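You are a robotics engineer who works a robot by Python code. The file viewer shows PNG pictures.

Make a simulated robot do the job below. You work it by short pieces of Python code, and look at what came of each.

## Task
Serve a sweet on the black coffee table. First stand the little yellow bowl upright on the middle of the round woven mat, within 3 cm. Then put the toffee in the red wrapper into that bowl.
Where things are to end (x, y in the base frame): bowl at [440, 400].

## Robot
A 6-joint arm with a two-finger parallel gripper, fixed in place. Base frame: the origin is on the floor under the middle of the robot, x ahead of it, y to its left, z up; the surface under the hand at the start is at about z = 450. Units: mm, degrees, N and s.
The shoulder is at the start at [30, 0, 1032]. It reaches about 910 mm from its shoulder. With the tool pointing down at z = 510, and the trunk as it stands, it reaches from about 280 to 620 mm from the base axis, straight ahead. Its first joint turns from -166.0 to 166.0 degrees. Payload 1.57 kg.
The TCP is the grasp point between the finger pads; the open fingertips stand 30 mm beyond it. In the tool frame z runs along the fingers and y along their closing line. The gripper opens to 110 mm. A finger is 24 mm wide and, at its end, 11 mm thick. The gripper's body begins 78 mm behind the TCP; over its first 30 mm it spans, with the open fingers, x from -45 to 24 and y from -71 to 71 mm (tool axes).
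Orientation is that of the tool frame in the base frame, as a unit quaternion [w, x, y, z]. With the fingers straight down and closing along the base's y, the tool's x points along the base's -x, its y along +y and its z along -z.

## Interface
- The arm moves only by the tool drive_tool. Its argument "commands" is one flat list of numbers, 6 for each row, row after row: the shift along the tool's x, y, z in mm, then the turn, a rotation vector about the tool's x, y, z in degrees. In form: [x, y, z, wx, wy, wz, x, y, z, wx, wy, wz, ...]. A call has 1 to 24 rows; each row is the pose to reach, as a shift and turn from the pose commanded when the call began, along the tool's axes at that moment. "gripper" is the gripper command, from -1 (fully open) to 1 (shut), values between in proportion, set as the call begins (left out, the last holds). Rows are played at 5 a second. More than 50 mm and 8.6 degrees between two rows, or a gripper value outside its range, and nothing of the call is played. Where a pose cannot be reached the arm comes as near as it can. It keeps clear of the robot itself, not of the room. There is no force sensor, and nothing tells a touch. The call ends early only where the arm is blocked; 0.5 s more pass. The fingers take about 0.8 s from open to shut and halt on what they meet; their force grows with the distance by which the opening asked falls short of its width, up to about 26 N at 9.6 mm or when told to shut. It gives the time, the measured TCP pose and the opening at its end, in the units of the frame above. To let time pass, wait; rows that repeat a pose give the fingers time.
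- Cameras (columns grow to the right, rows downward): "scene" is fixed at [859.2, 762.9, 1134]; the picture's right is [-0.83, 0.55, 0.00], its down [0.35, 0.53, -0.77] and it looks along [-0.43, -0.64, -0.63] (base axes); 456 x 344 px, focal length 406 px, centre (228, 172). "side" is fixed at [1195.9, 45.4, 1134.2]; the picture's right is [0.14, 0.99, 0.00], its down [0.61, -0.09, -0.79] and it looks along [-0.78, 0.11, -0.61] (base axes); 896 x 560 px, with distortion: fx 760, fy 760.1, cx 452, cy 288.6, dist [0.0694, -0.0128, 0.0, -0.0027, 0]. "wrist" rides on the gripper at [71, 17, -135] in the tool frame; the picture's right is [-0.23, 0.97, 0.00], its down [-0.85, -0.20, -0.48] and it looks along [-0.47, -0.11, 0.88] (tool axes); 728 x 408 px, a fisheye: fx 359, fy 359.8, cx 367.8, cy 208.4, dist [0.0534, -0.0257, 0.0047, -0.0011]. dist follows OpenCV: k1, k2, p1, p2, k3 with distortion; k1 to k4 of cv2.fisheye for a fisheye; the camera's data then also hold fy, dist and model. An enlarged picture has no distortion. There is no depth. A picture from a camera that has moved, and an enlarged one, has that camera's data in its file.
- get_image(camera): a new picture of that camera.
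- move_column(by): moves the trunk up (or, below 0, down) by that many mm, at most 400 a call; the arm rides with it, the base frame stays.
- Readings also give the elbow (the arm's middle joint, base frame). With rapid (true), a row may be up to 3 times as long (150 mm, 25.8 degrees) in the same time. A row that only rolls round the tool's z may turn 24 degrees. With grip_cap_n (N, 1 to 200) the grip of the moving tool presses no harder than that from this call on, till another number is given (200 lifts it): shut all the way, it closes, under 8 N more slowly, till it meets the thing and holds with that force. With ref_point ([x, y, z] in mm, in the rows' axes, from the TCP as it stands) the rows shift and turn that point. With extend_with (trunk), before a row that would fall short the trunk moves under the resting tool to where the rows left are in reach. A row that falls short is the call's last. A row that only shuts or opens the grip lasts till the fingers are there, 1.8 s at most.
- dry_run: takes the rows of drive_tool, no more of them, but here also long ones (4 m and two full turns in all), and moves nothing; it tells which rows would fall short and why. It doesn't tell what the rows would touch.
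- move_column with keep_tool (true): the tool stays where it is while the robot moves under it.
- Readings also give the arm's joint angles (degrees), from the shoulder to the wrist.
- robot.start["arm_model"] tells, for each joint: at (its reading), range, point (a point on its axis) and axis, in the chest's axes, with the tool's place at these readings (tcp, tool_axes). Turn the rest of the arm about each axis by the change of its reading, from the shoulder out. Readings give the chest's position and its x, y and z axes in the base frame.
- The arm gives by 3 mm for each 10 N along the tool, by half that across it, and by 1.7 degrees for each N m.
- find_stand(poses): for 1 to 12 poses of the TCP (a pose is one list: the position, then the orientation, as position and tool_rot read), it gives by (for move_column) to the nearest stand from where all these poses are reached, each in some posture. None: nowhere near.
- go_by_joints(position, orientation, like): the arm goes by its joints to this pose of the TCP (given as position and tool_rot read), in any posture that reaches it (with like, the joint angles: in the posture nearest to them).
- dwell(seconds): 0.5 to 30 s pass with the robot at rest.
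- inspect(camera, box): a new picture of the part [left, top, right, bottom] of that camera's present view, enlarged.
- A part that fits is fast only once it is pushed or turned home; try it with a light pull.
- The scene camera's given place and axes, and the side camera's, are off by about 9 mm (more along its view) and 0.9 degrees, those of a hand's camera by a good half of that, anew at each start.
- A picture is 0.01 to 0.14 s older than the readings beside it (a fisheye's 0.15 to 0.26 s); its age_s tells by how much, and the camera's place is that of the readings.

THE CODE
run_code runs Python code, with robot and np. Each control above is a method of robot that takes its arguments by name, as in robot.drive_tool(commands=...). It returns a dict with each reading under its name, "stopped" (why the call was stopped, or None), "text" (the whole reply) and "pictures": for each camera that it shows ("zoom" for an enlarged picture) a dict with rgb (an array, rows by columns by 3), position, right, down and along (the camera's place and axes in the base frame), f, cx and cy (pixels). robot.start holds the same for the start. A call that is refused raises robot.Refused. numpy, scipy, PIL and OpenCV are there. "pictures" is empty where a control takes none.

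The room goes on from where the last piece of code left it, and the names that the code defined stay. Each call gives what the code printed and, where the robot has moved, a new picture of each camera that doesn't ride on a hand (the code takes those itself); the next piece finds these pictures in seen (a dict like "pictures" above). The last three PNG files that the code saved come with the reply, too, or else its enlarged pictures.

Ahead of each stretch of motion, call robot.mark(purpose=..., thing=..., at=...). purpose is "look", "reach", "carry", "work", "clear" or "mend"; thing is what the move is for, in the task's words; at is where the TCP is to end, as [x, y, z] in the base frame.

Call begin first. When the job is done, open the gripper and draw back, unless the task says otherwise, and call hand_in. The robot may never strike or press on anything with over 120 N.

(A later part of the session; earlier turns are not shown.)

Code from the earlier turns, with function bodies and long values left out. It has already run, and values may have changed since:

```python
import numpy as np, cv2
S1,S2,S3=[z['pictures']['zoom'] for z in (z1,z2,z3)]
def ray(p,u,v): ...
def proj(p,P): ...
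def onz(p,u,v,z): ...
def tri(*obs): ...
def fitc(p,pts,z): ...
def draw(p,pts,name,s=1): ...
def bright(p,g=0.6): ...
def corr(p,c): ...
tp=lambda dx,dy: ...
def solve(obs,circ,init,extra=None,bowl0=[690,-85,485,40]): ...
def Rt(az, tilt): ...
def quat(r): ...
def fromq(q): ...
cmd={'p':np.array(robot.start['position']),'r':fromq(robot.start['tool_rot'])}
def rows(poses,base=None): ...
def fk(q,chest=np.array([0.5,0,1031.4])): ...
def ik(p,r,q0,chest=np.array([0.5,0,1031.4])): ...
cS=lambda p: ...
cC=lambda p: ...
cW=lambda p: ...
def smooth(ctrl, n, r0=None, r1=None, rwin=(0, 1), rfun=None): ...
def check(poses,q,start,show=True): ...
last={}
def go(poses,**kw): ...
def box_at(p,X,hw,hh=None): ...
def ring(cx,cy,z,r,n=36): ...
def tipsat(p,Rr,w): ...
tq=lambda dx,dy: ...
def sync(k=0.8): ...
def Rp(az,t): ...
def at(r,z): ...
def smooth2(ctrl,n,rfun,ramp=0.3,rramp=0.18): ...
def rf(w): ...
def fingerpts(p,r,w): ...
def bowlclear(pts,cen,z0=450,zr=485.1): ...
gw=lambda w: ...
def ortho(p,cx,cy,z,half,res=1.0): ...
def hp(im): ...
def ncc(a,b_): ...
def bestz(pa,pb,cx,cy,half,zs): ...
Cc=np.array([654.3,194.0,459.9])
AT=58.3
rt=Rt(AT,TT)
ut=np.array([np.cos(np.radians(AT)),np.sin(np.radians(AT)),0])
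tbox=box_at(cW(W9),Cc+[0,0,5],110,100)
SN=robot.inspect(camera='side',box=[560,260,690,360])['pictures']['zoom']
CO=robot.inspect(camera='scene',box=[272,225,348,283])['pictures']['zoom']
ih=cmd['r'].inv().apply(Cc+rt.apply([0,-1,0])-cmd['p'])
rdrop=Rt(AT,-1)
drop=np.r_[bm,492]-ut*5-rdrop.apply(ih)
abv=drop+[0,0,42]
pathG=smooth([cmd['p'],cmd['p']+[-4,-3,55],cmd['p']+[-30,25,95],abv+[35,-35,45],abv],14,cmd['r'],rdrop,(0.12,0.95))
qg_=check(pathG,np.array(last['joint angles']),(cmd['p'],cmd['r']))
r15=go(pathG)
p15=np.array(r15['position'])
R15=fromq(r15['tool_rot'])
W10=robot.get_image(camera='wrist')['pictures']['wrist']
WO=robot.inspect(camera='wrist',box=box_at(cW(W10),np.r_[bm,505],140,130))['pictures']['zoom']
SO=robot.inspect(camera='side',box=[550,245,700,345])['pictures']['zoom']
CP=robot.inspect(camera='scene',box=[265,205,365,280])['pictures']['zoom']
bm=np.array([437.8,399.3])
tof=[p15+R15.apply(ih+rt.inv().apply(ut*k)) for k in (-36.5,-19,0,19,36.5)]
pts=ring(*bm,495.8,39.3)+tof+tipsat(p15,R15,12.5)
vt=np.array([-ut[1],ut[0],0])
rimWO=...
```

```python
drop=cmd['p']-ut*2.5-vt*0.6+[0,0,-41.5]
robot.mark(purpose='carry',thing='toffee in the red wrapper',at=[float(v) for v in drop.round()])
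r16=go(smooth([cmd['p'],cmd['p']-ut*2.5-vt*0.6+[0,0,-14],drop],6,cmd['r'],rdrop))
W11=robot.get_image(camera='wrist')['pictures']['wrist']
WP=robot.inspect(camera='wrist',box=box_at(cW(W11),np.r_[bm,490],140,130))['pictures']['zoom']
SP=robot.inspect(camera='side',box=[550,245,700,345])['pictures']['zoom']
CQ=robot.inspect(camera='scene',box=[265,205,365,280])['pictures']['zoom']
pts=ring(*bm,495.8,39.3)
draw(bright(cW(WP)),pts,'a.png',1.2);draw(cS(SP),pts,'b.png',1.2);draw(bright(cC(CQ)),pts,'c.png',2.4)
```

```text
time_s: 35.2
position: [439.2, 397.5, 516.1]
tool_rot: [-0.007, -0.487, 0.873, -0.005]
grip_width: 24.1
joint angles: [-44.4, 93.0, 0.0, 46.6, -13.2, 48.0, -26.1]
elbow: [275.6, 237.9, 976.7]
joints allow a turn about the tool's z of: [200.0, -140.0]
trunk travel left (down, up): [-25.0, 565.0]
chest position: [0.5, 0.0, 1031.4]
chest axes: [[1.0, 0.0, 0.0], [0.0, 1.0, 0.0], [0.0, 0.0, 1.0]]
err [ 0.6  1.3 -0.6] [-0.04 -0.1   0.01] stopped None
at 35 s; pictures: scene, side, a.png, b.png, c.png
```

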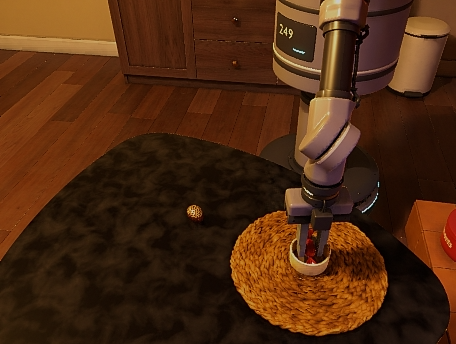

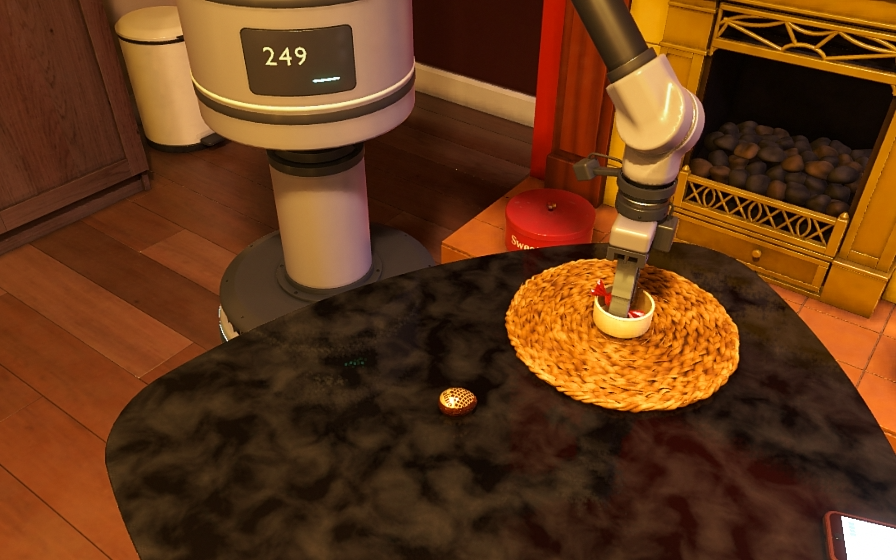

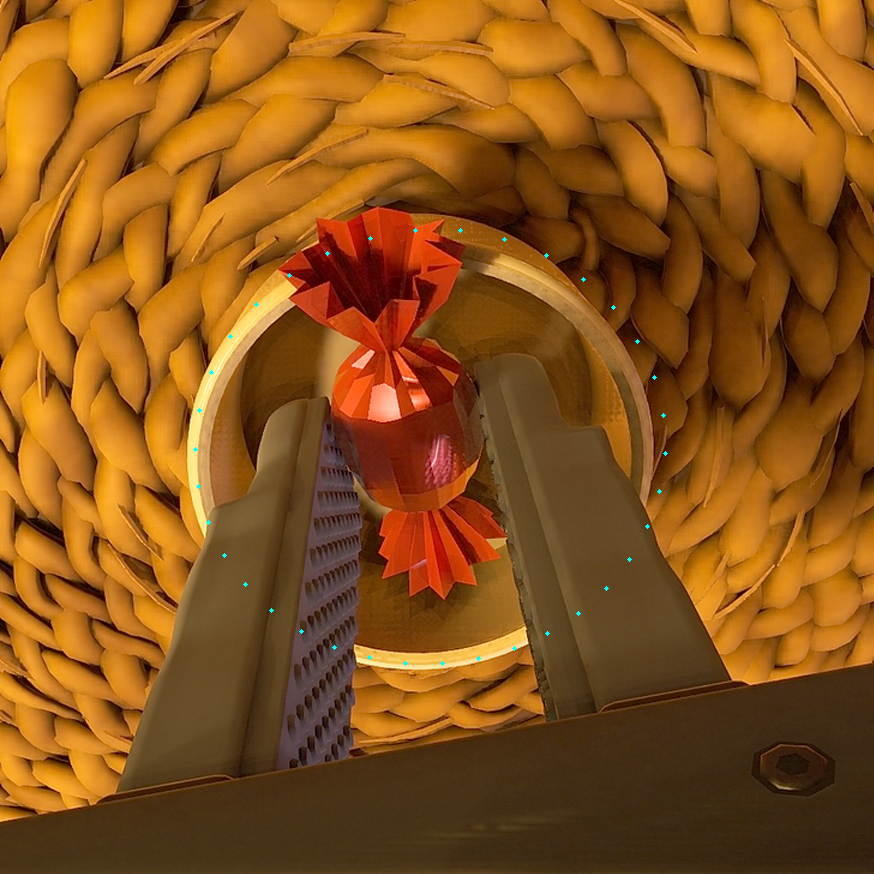

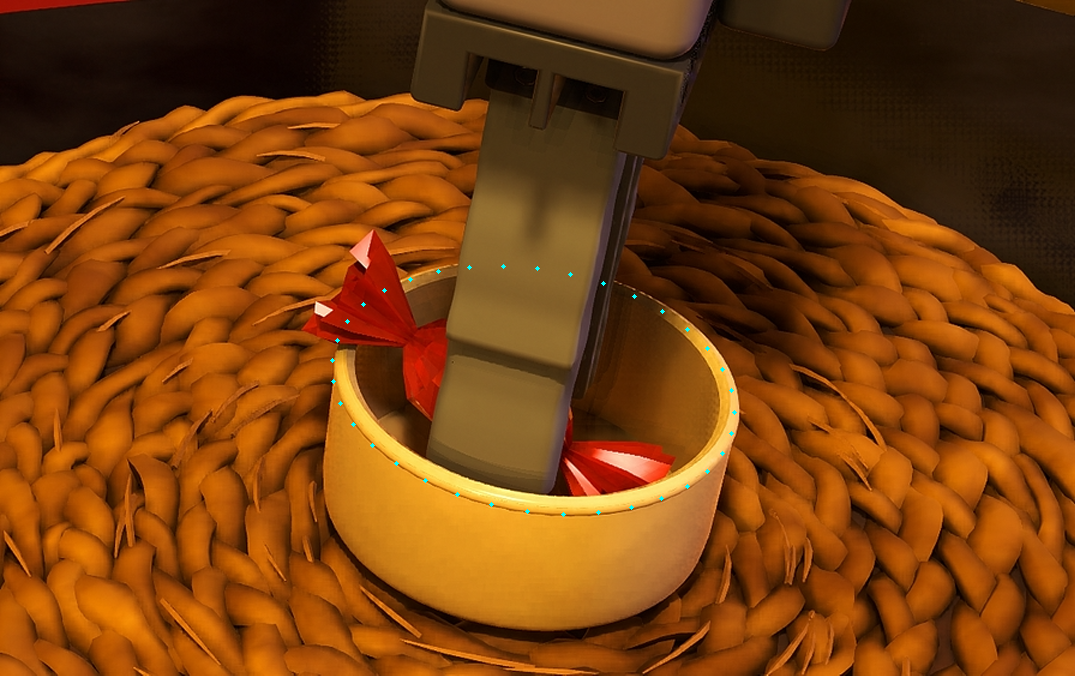

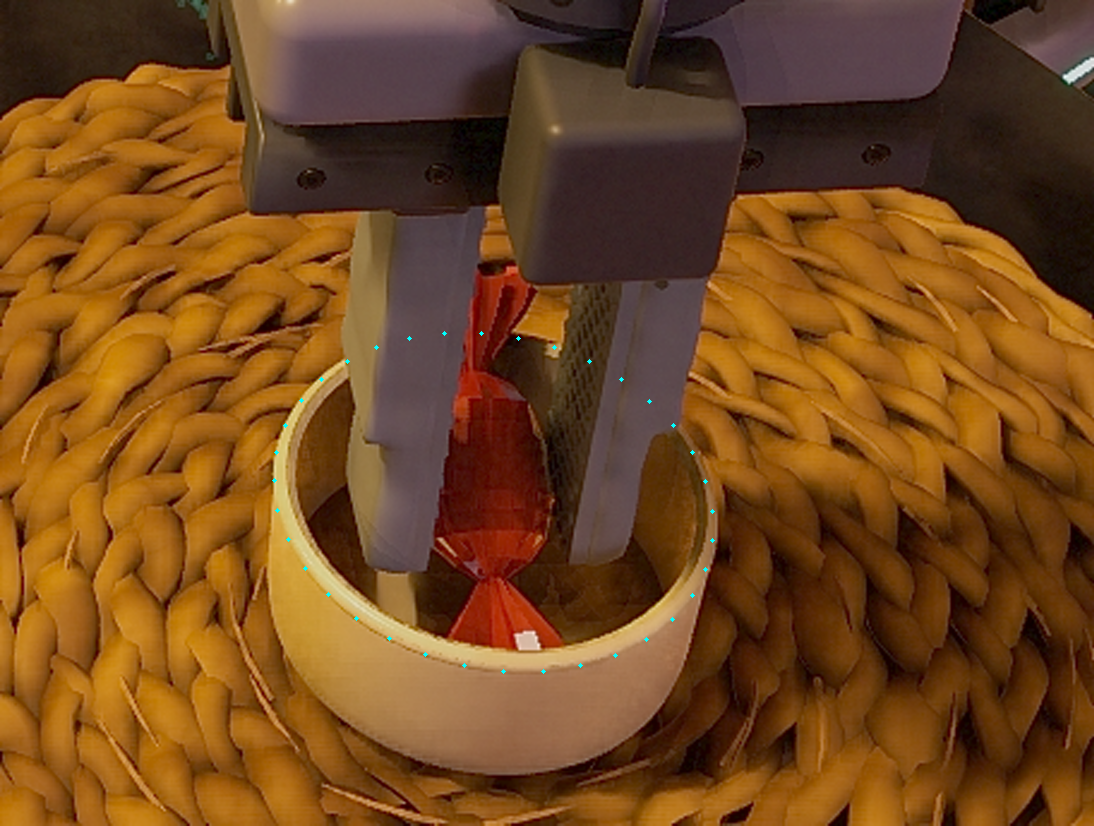

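```python
robot.mark(purpose='clear',thing='toffee in the red wrapper',at=[float(v) for v in cmd['p'].round()])
r17=go([(cmd['p'],cmd['r'])],gripper=gw(34))
WQ=robot.inspect(camera='wrist',box=box_at(cW(W11),np.r_[bm,490],140,130))['pictures']['zoom']
SQ=robot.inspect(camera='side',box=[550,245,700,345])['pictures']['zoom']
CR=robot.inspect(camera='scene',box=[265,205,365,280])['pictures']['zoom']
draw(bright(cW(WQ)),pts,'a.png',1.2);draw(cS(SQ),pts,'b.png',1.2);draw(bright(cC(CR)),pts,'c.png',2.4)
```

```text
time_s: 35.8
position: [439.3, 397.5, 516.1]
tool_rot: [-0.007, -0.487, 0.873, -0.005]
grip_width: 34.2
joint angles: [-44.4, 93.0, 0.0, 46.6, -13.2, 48.0, -26.1]
elbow: [275.6, 237.9, 976.7]
joints allow a turn about the tool's z of: [200.0, -140.0]
trunk travel left (down, up): [-25.0, 565.0]
chest position: [0.5, 0.0, 1031.4]
chest axes: [[1.0, 0.0, 0.0], [0.0, 1.0, 0.0], [0.0, 0.0, 1.0]]
err [ 0.7  1.3 -0.6] [-0.04 -0.1   0.01] stopped None
at 36 s; pictures: scene, side, a.png, b.png, c.png
```

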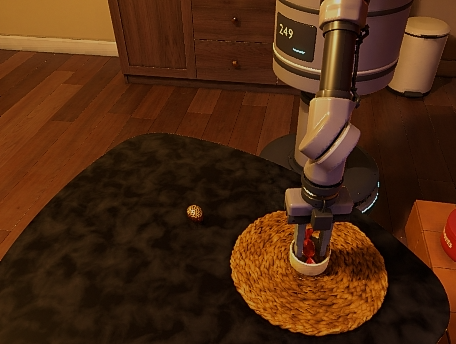

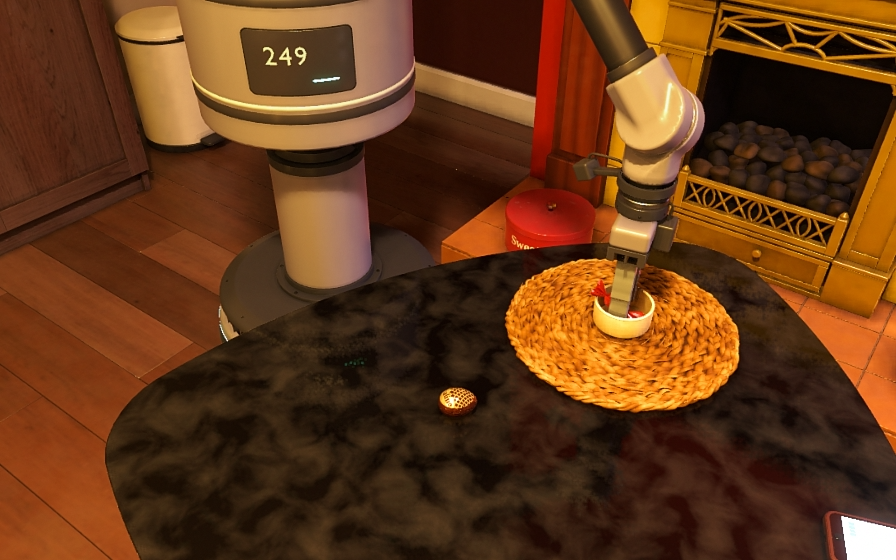

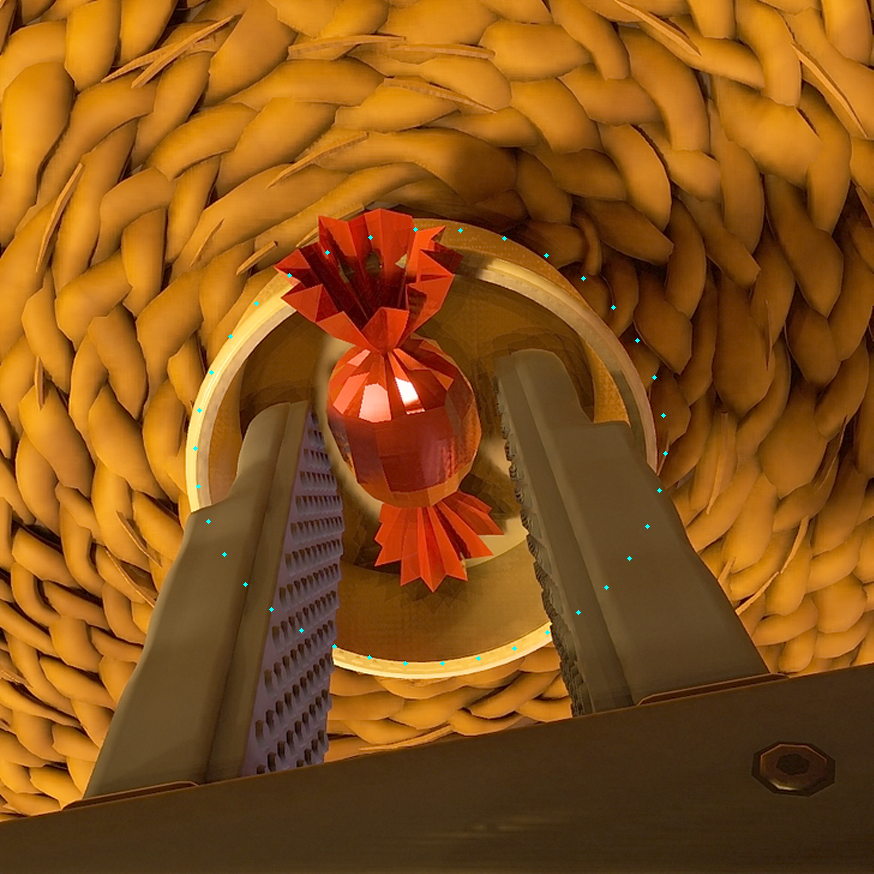

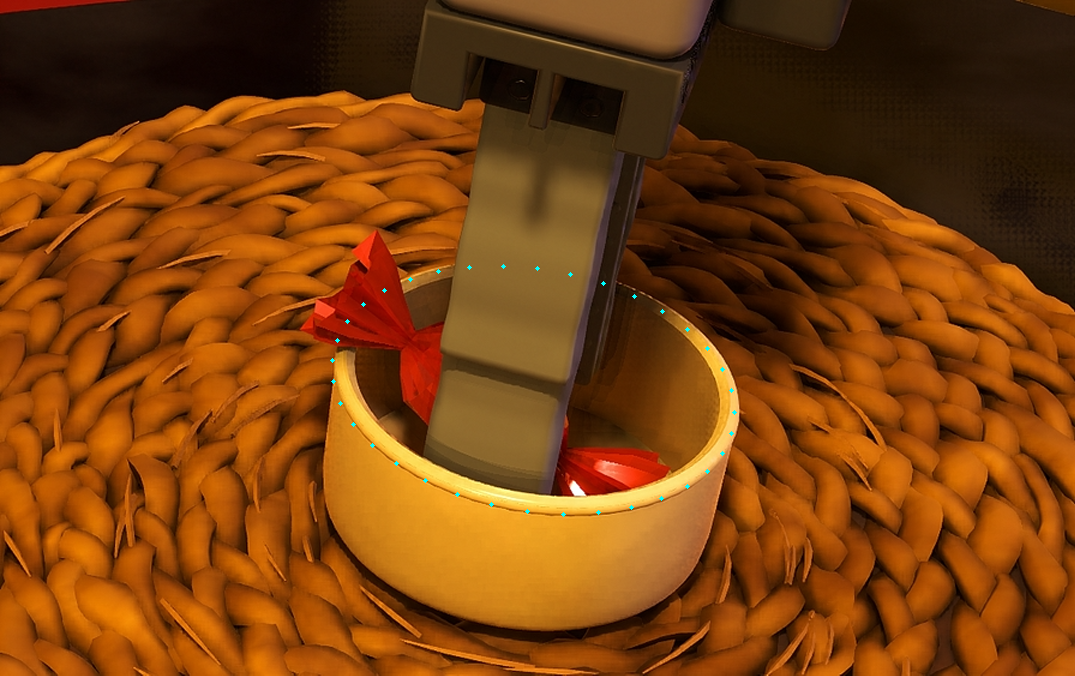

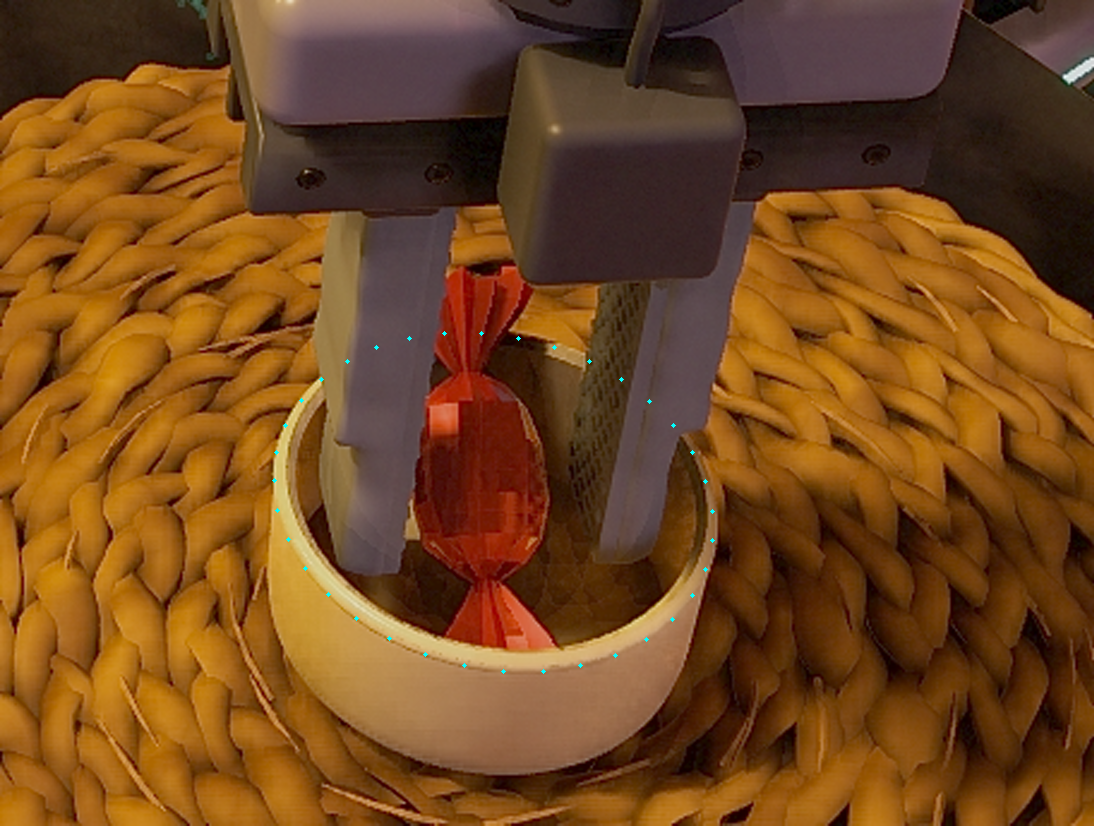

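```python
up=cmd['p']+[0,0,45]
endp=cmd['p']+[-35,-45,150]
robot.mark(purpose='clear',thing='toffee in the red wrapper',at=[float(v) for v in endp.round()])
r18=go(smooth([cmd['p'],up],4,cmd['r'],rdrop))
r19=go(smooth([cmd['p'],cmd['p']+[0,0,55],endp],6,cmd['r'],rdrop),gripper=-1)
W12=robot.get_image(camera='wrist')['pictures']['wrist']
WR=robot.inspect(camera='wrist',box=box_at(cW(W12),np.r_[bm,490],70,60))['pictures']['zoom']
SR=robot.inspect(camera='side',box=[560,260,690,360])['pictures']['zoom']
CS=robot.inspect(camera='scene',box=[272,222,348,280])['pictures']['zoom']
draw(bright(cW(WR)),pts,'a.png',1.5);draw(cS(SR),pts,'b.png',1.5);draw(bright(cC(CS)),pts,'c.png',3)
```

```text
time_s: 37.0
position: [439.0, 397.3, 562.6]
tool_rot: [-0.006, -0.488, 0.873, -0.005]
grip_width: 34.2
joint angles: [-44.3, 84.6, 0.0, 56.2, -12.7, 46.4, -25.7]
elbow: [277.0, 243.7, 1027.3]
joints allow a turn about the tool's z of: [190.0, -140.0]
trunk travel left (down, up): [-25.0, 565.0]
chest position: [0.5, 0.0, 1031.4]
chest axes: [[1.0, 0.0, 0.0], [0.0, 1.0, 0.0], [0.0, 0.0, 1.0]]
err [0.4 1.1 0.9] [ 0.02 -0.2   0.11] stopped None
time_s: 38.6
position: [404.2, 351.7, 664.8]
tool_rot: [-0.005, -0.488, 0.873, -0.005]
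grip_width: 109.9
joint angles: [-43.5, 62.1, 0.0, 86.6, -10.5, 37.1, -23.6]
elbow: [260.2, 219.9, 1160.2]
joints allow a turn about the tool's z of: [190.0, -150.0]
trunk travel left (down, up): [-25.0, 565.0]
chest position: [0.5, 0.0, 1031.4]
chest axes: [[1.0, 0.0, 0.0], [0.0, 1.0, 0.0], [0.0, 0.0, 1.0]]
err [ 0.6  0.5 -1.9] [ 0.07 -0.3   0.11] stopped None
at 39 s; pictures: scene, side, a.png, b.png, c.png
```

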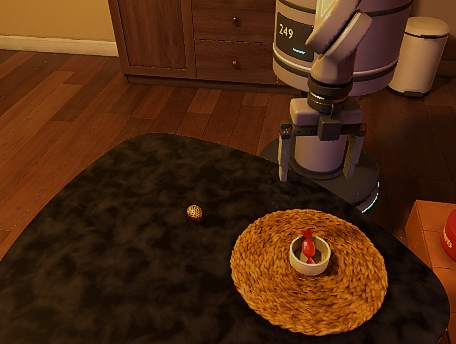

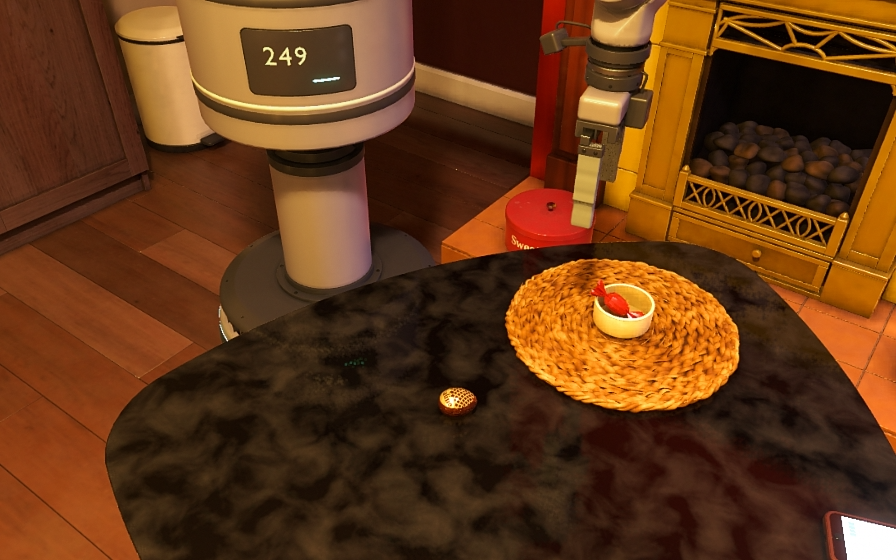

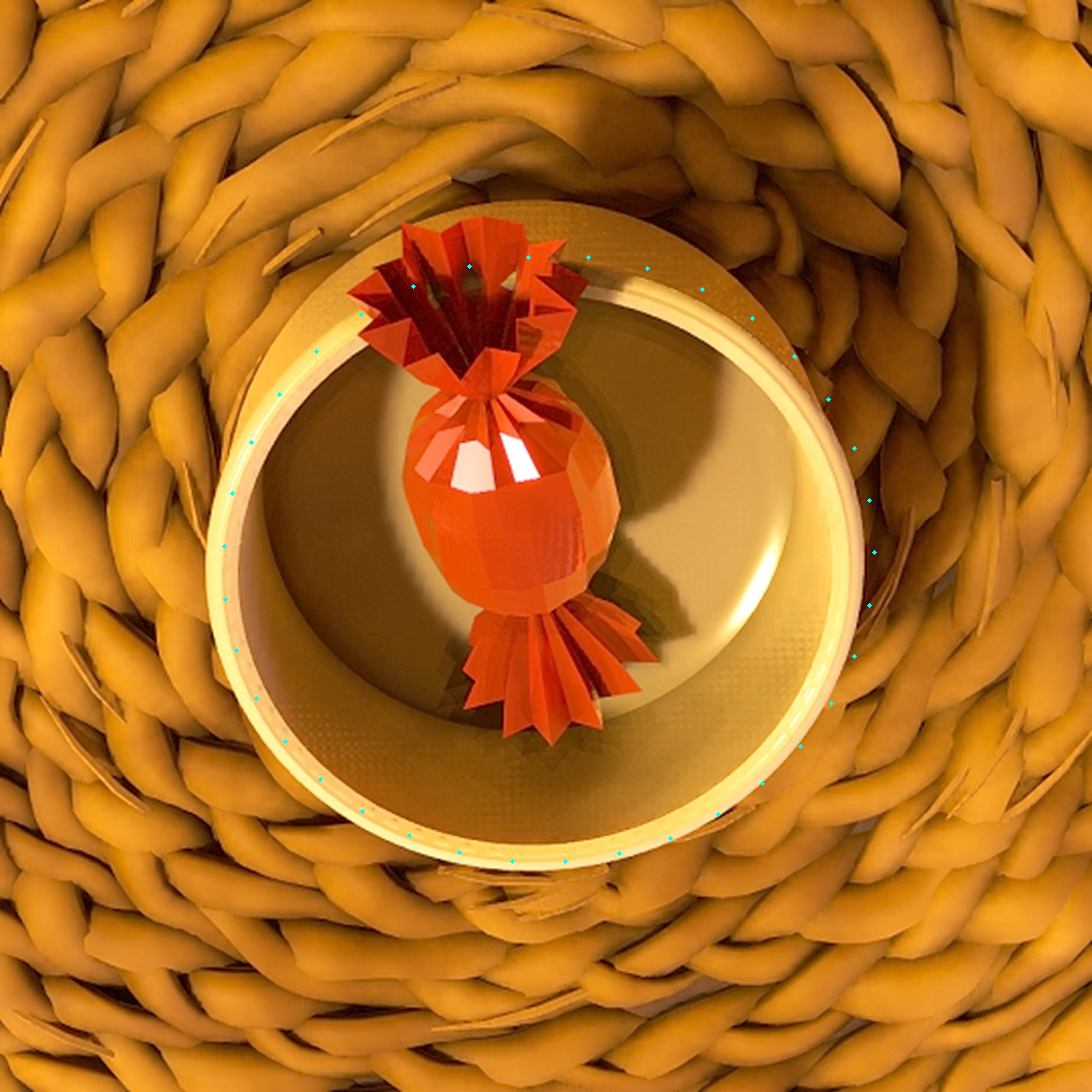

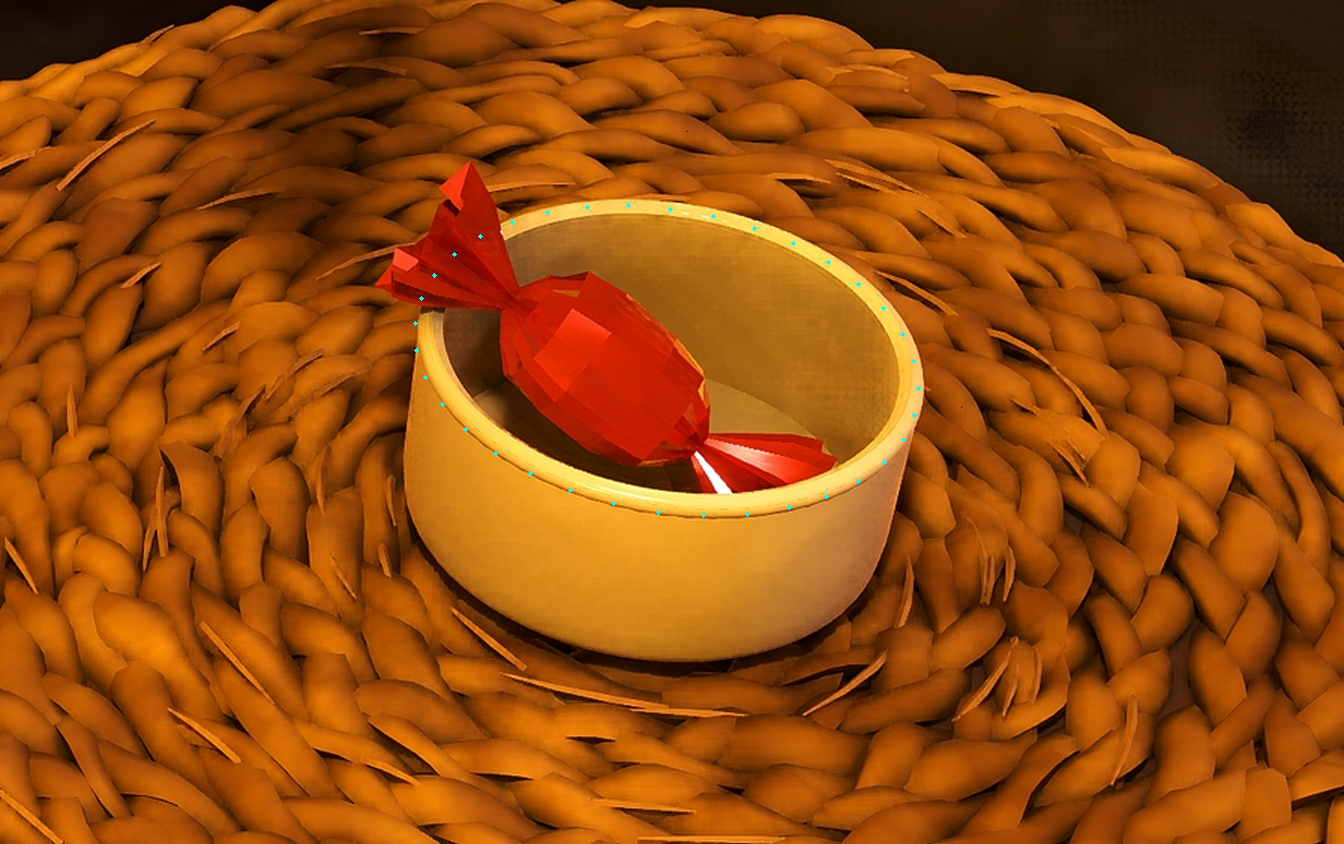

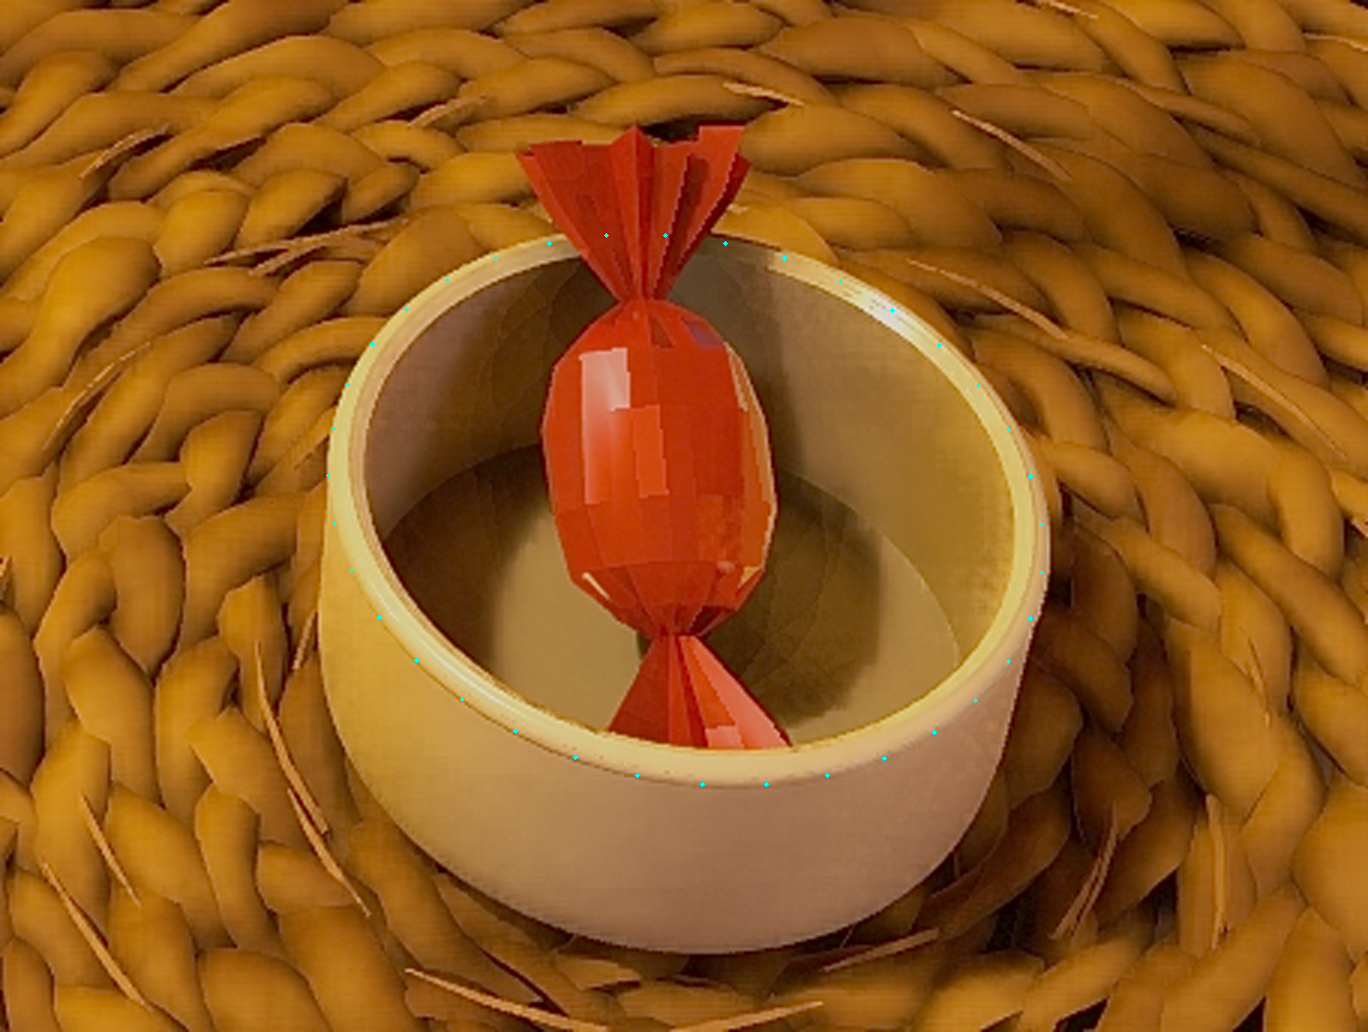

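```python
na,_=tri((cS(SR),513/1.5,303/1.5),(cC(CS),643/3,302/3));nb_,_=tri((cS(SR),700/1.5,443/1.5),(cC(CS),675/3,634/3))
ct=(na+nb_)/2;print('necks',na,nb_,'centre',ct,'off axis',np.linalg.norm(ct[:2]-bm).round(1),'below rim',round(495.8-ct[2],1))
print('bowl from target',np.linalg.norm(bm-[440,400]).round(1))
S2b=robot.inspect(camera='side',box=[420,370,560,500])['pictures']['zoom']
S3b=robot.inspect(camera='side',box=[490,240,760,430])['pictures']['zoom']
g=lambda p,sl:p['rgb'][sl].astype(np.float32).mean(2)
print('praline shift px',cv2.phaseCorrelate(g(S2,np.s_[50:230,200:420]),g(S2b,np.s_[50:230,200:420]))[0])
print('mat shift px',cv2.phaseCorrelate(g(S3,np.s_[330:520,200:760]),g(S3b,np.s_[330:520,200:760]))[0])
SRb=robot.inspect(camera='side',box=[560,260,690,360])['pictures']['zoom']
print('toffee shift px',cv2.phaseCorrelate(g(SR,np.s_[100:330,250:570]),g(SRb,np.s_[100:330,250:570]))[0])
```

```text
necks [424.7 377.8 499.3] [442.8 405.5 481.6] centre [433.75 391.65 490.45] off axis 8.7 below rim 5.3
bowl from target 2.3
praline shift px (0.5057085605073013, -0.009727625524291739)
mat shift px (0.03297741033429702, 0.015846621234274494)
toffee shift px (0.00021215056776213714, 0.00010813476082205398)
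at 39 s; pictures: 122_zoom.png, 123_zoom.png, 124_zoom.png
```

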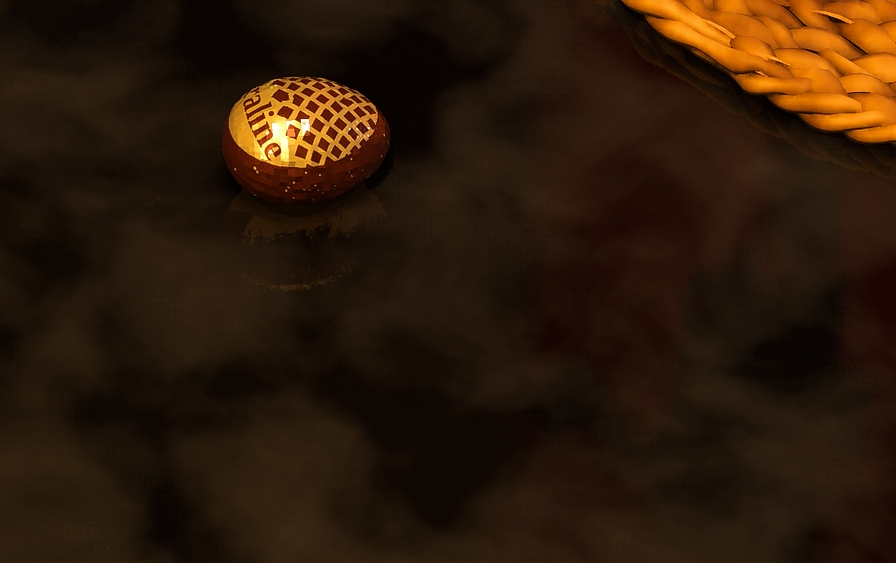

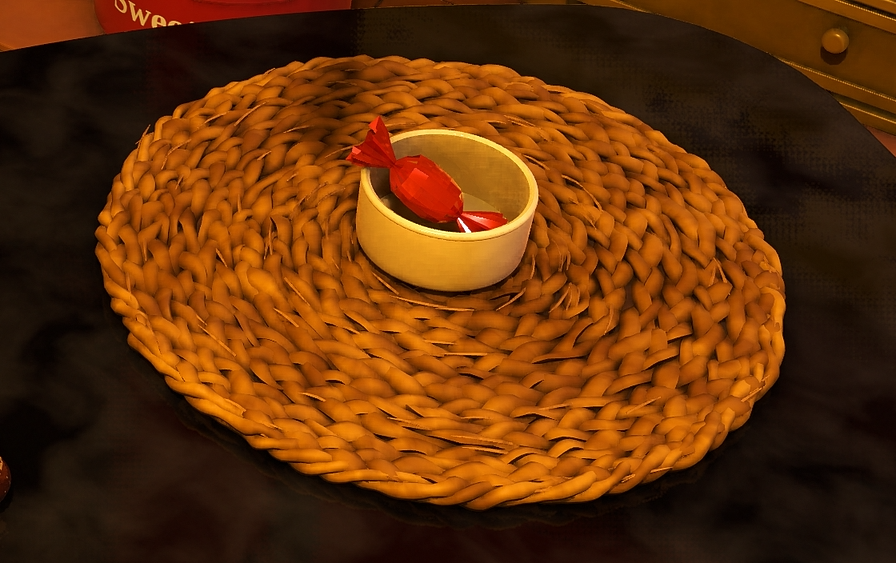

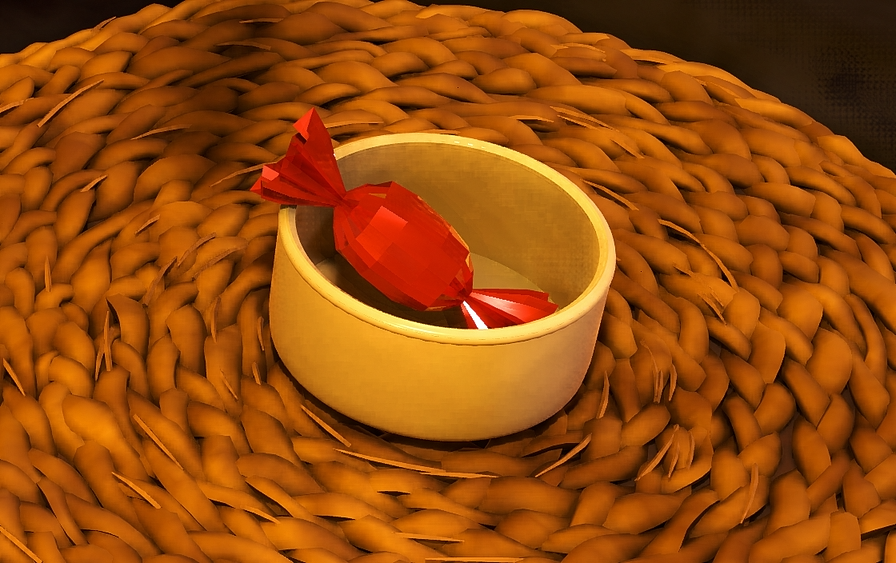

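Request:
hand_in()

```text
Handed in.
```

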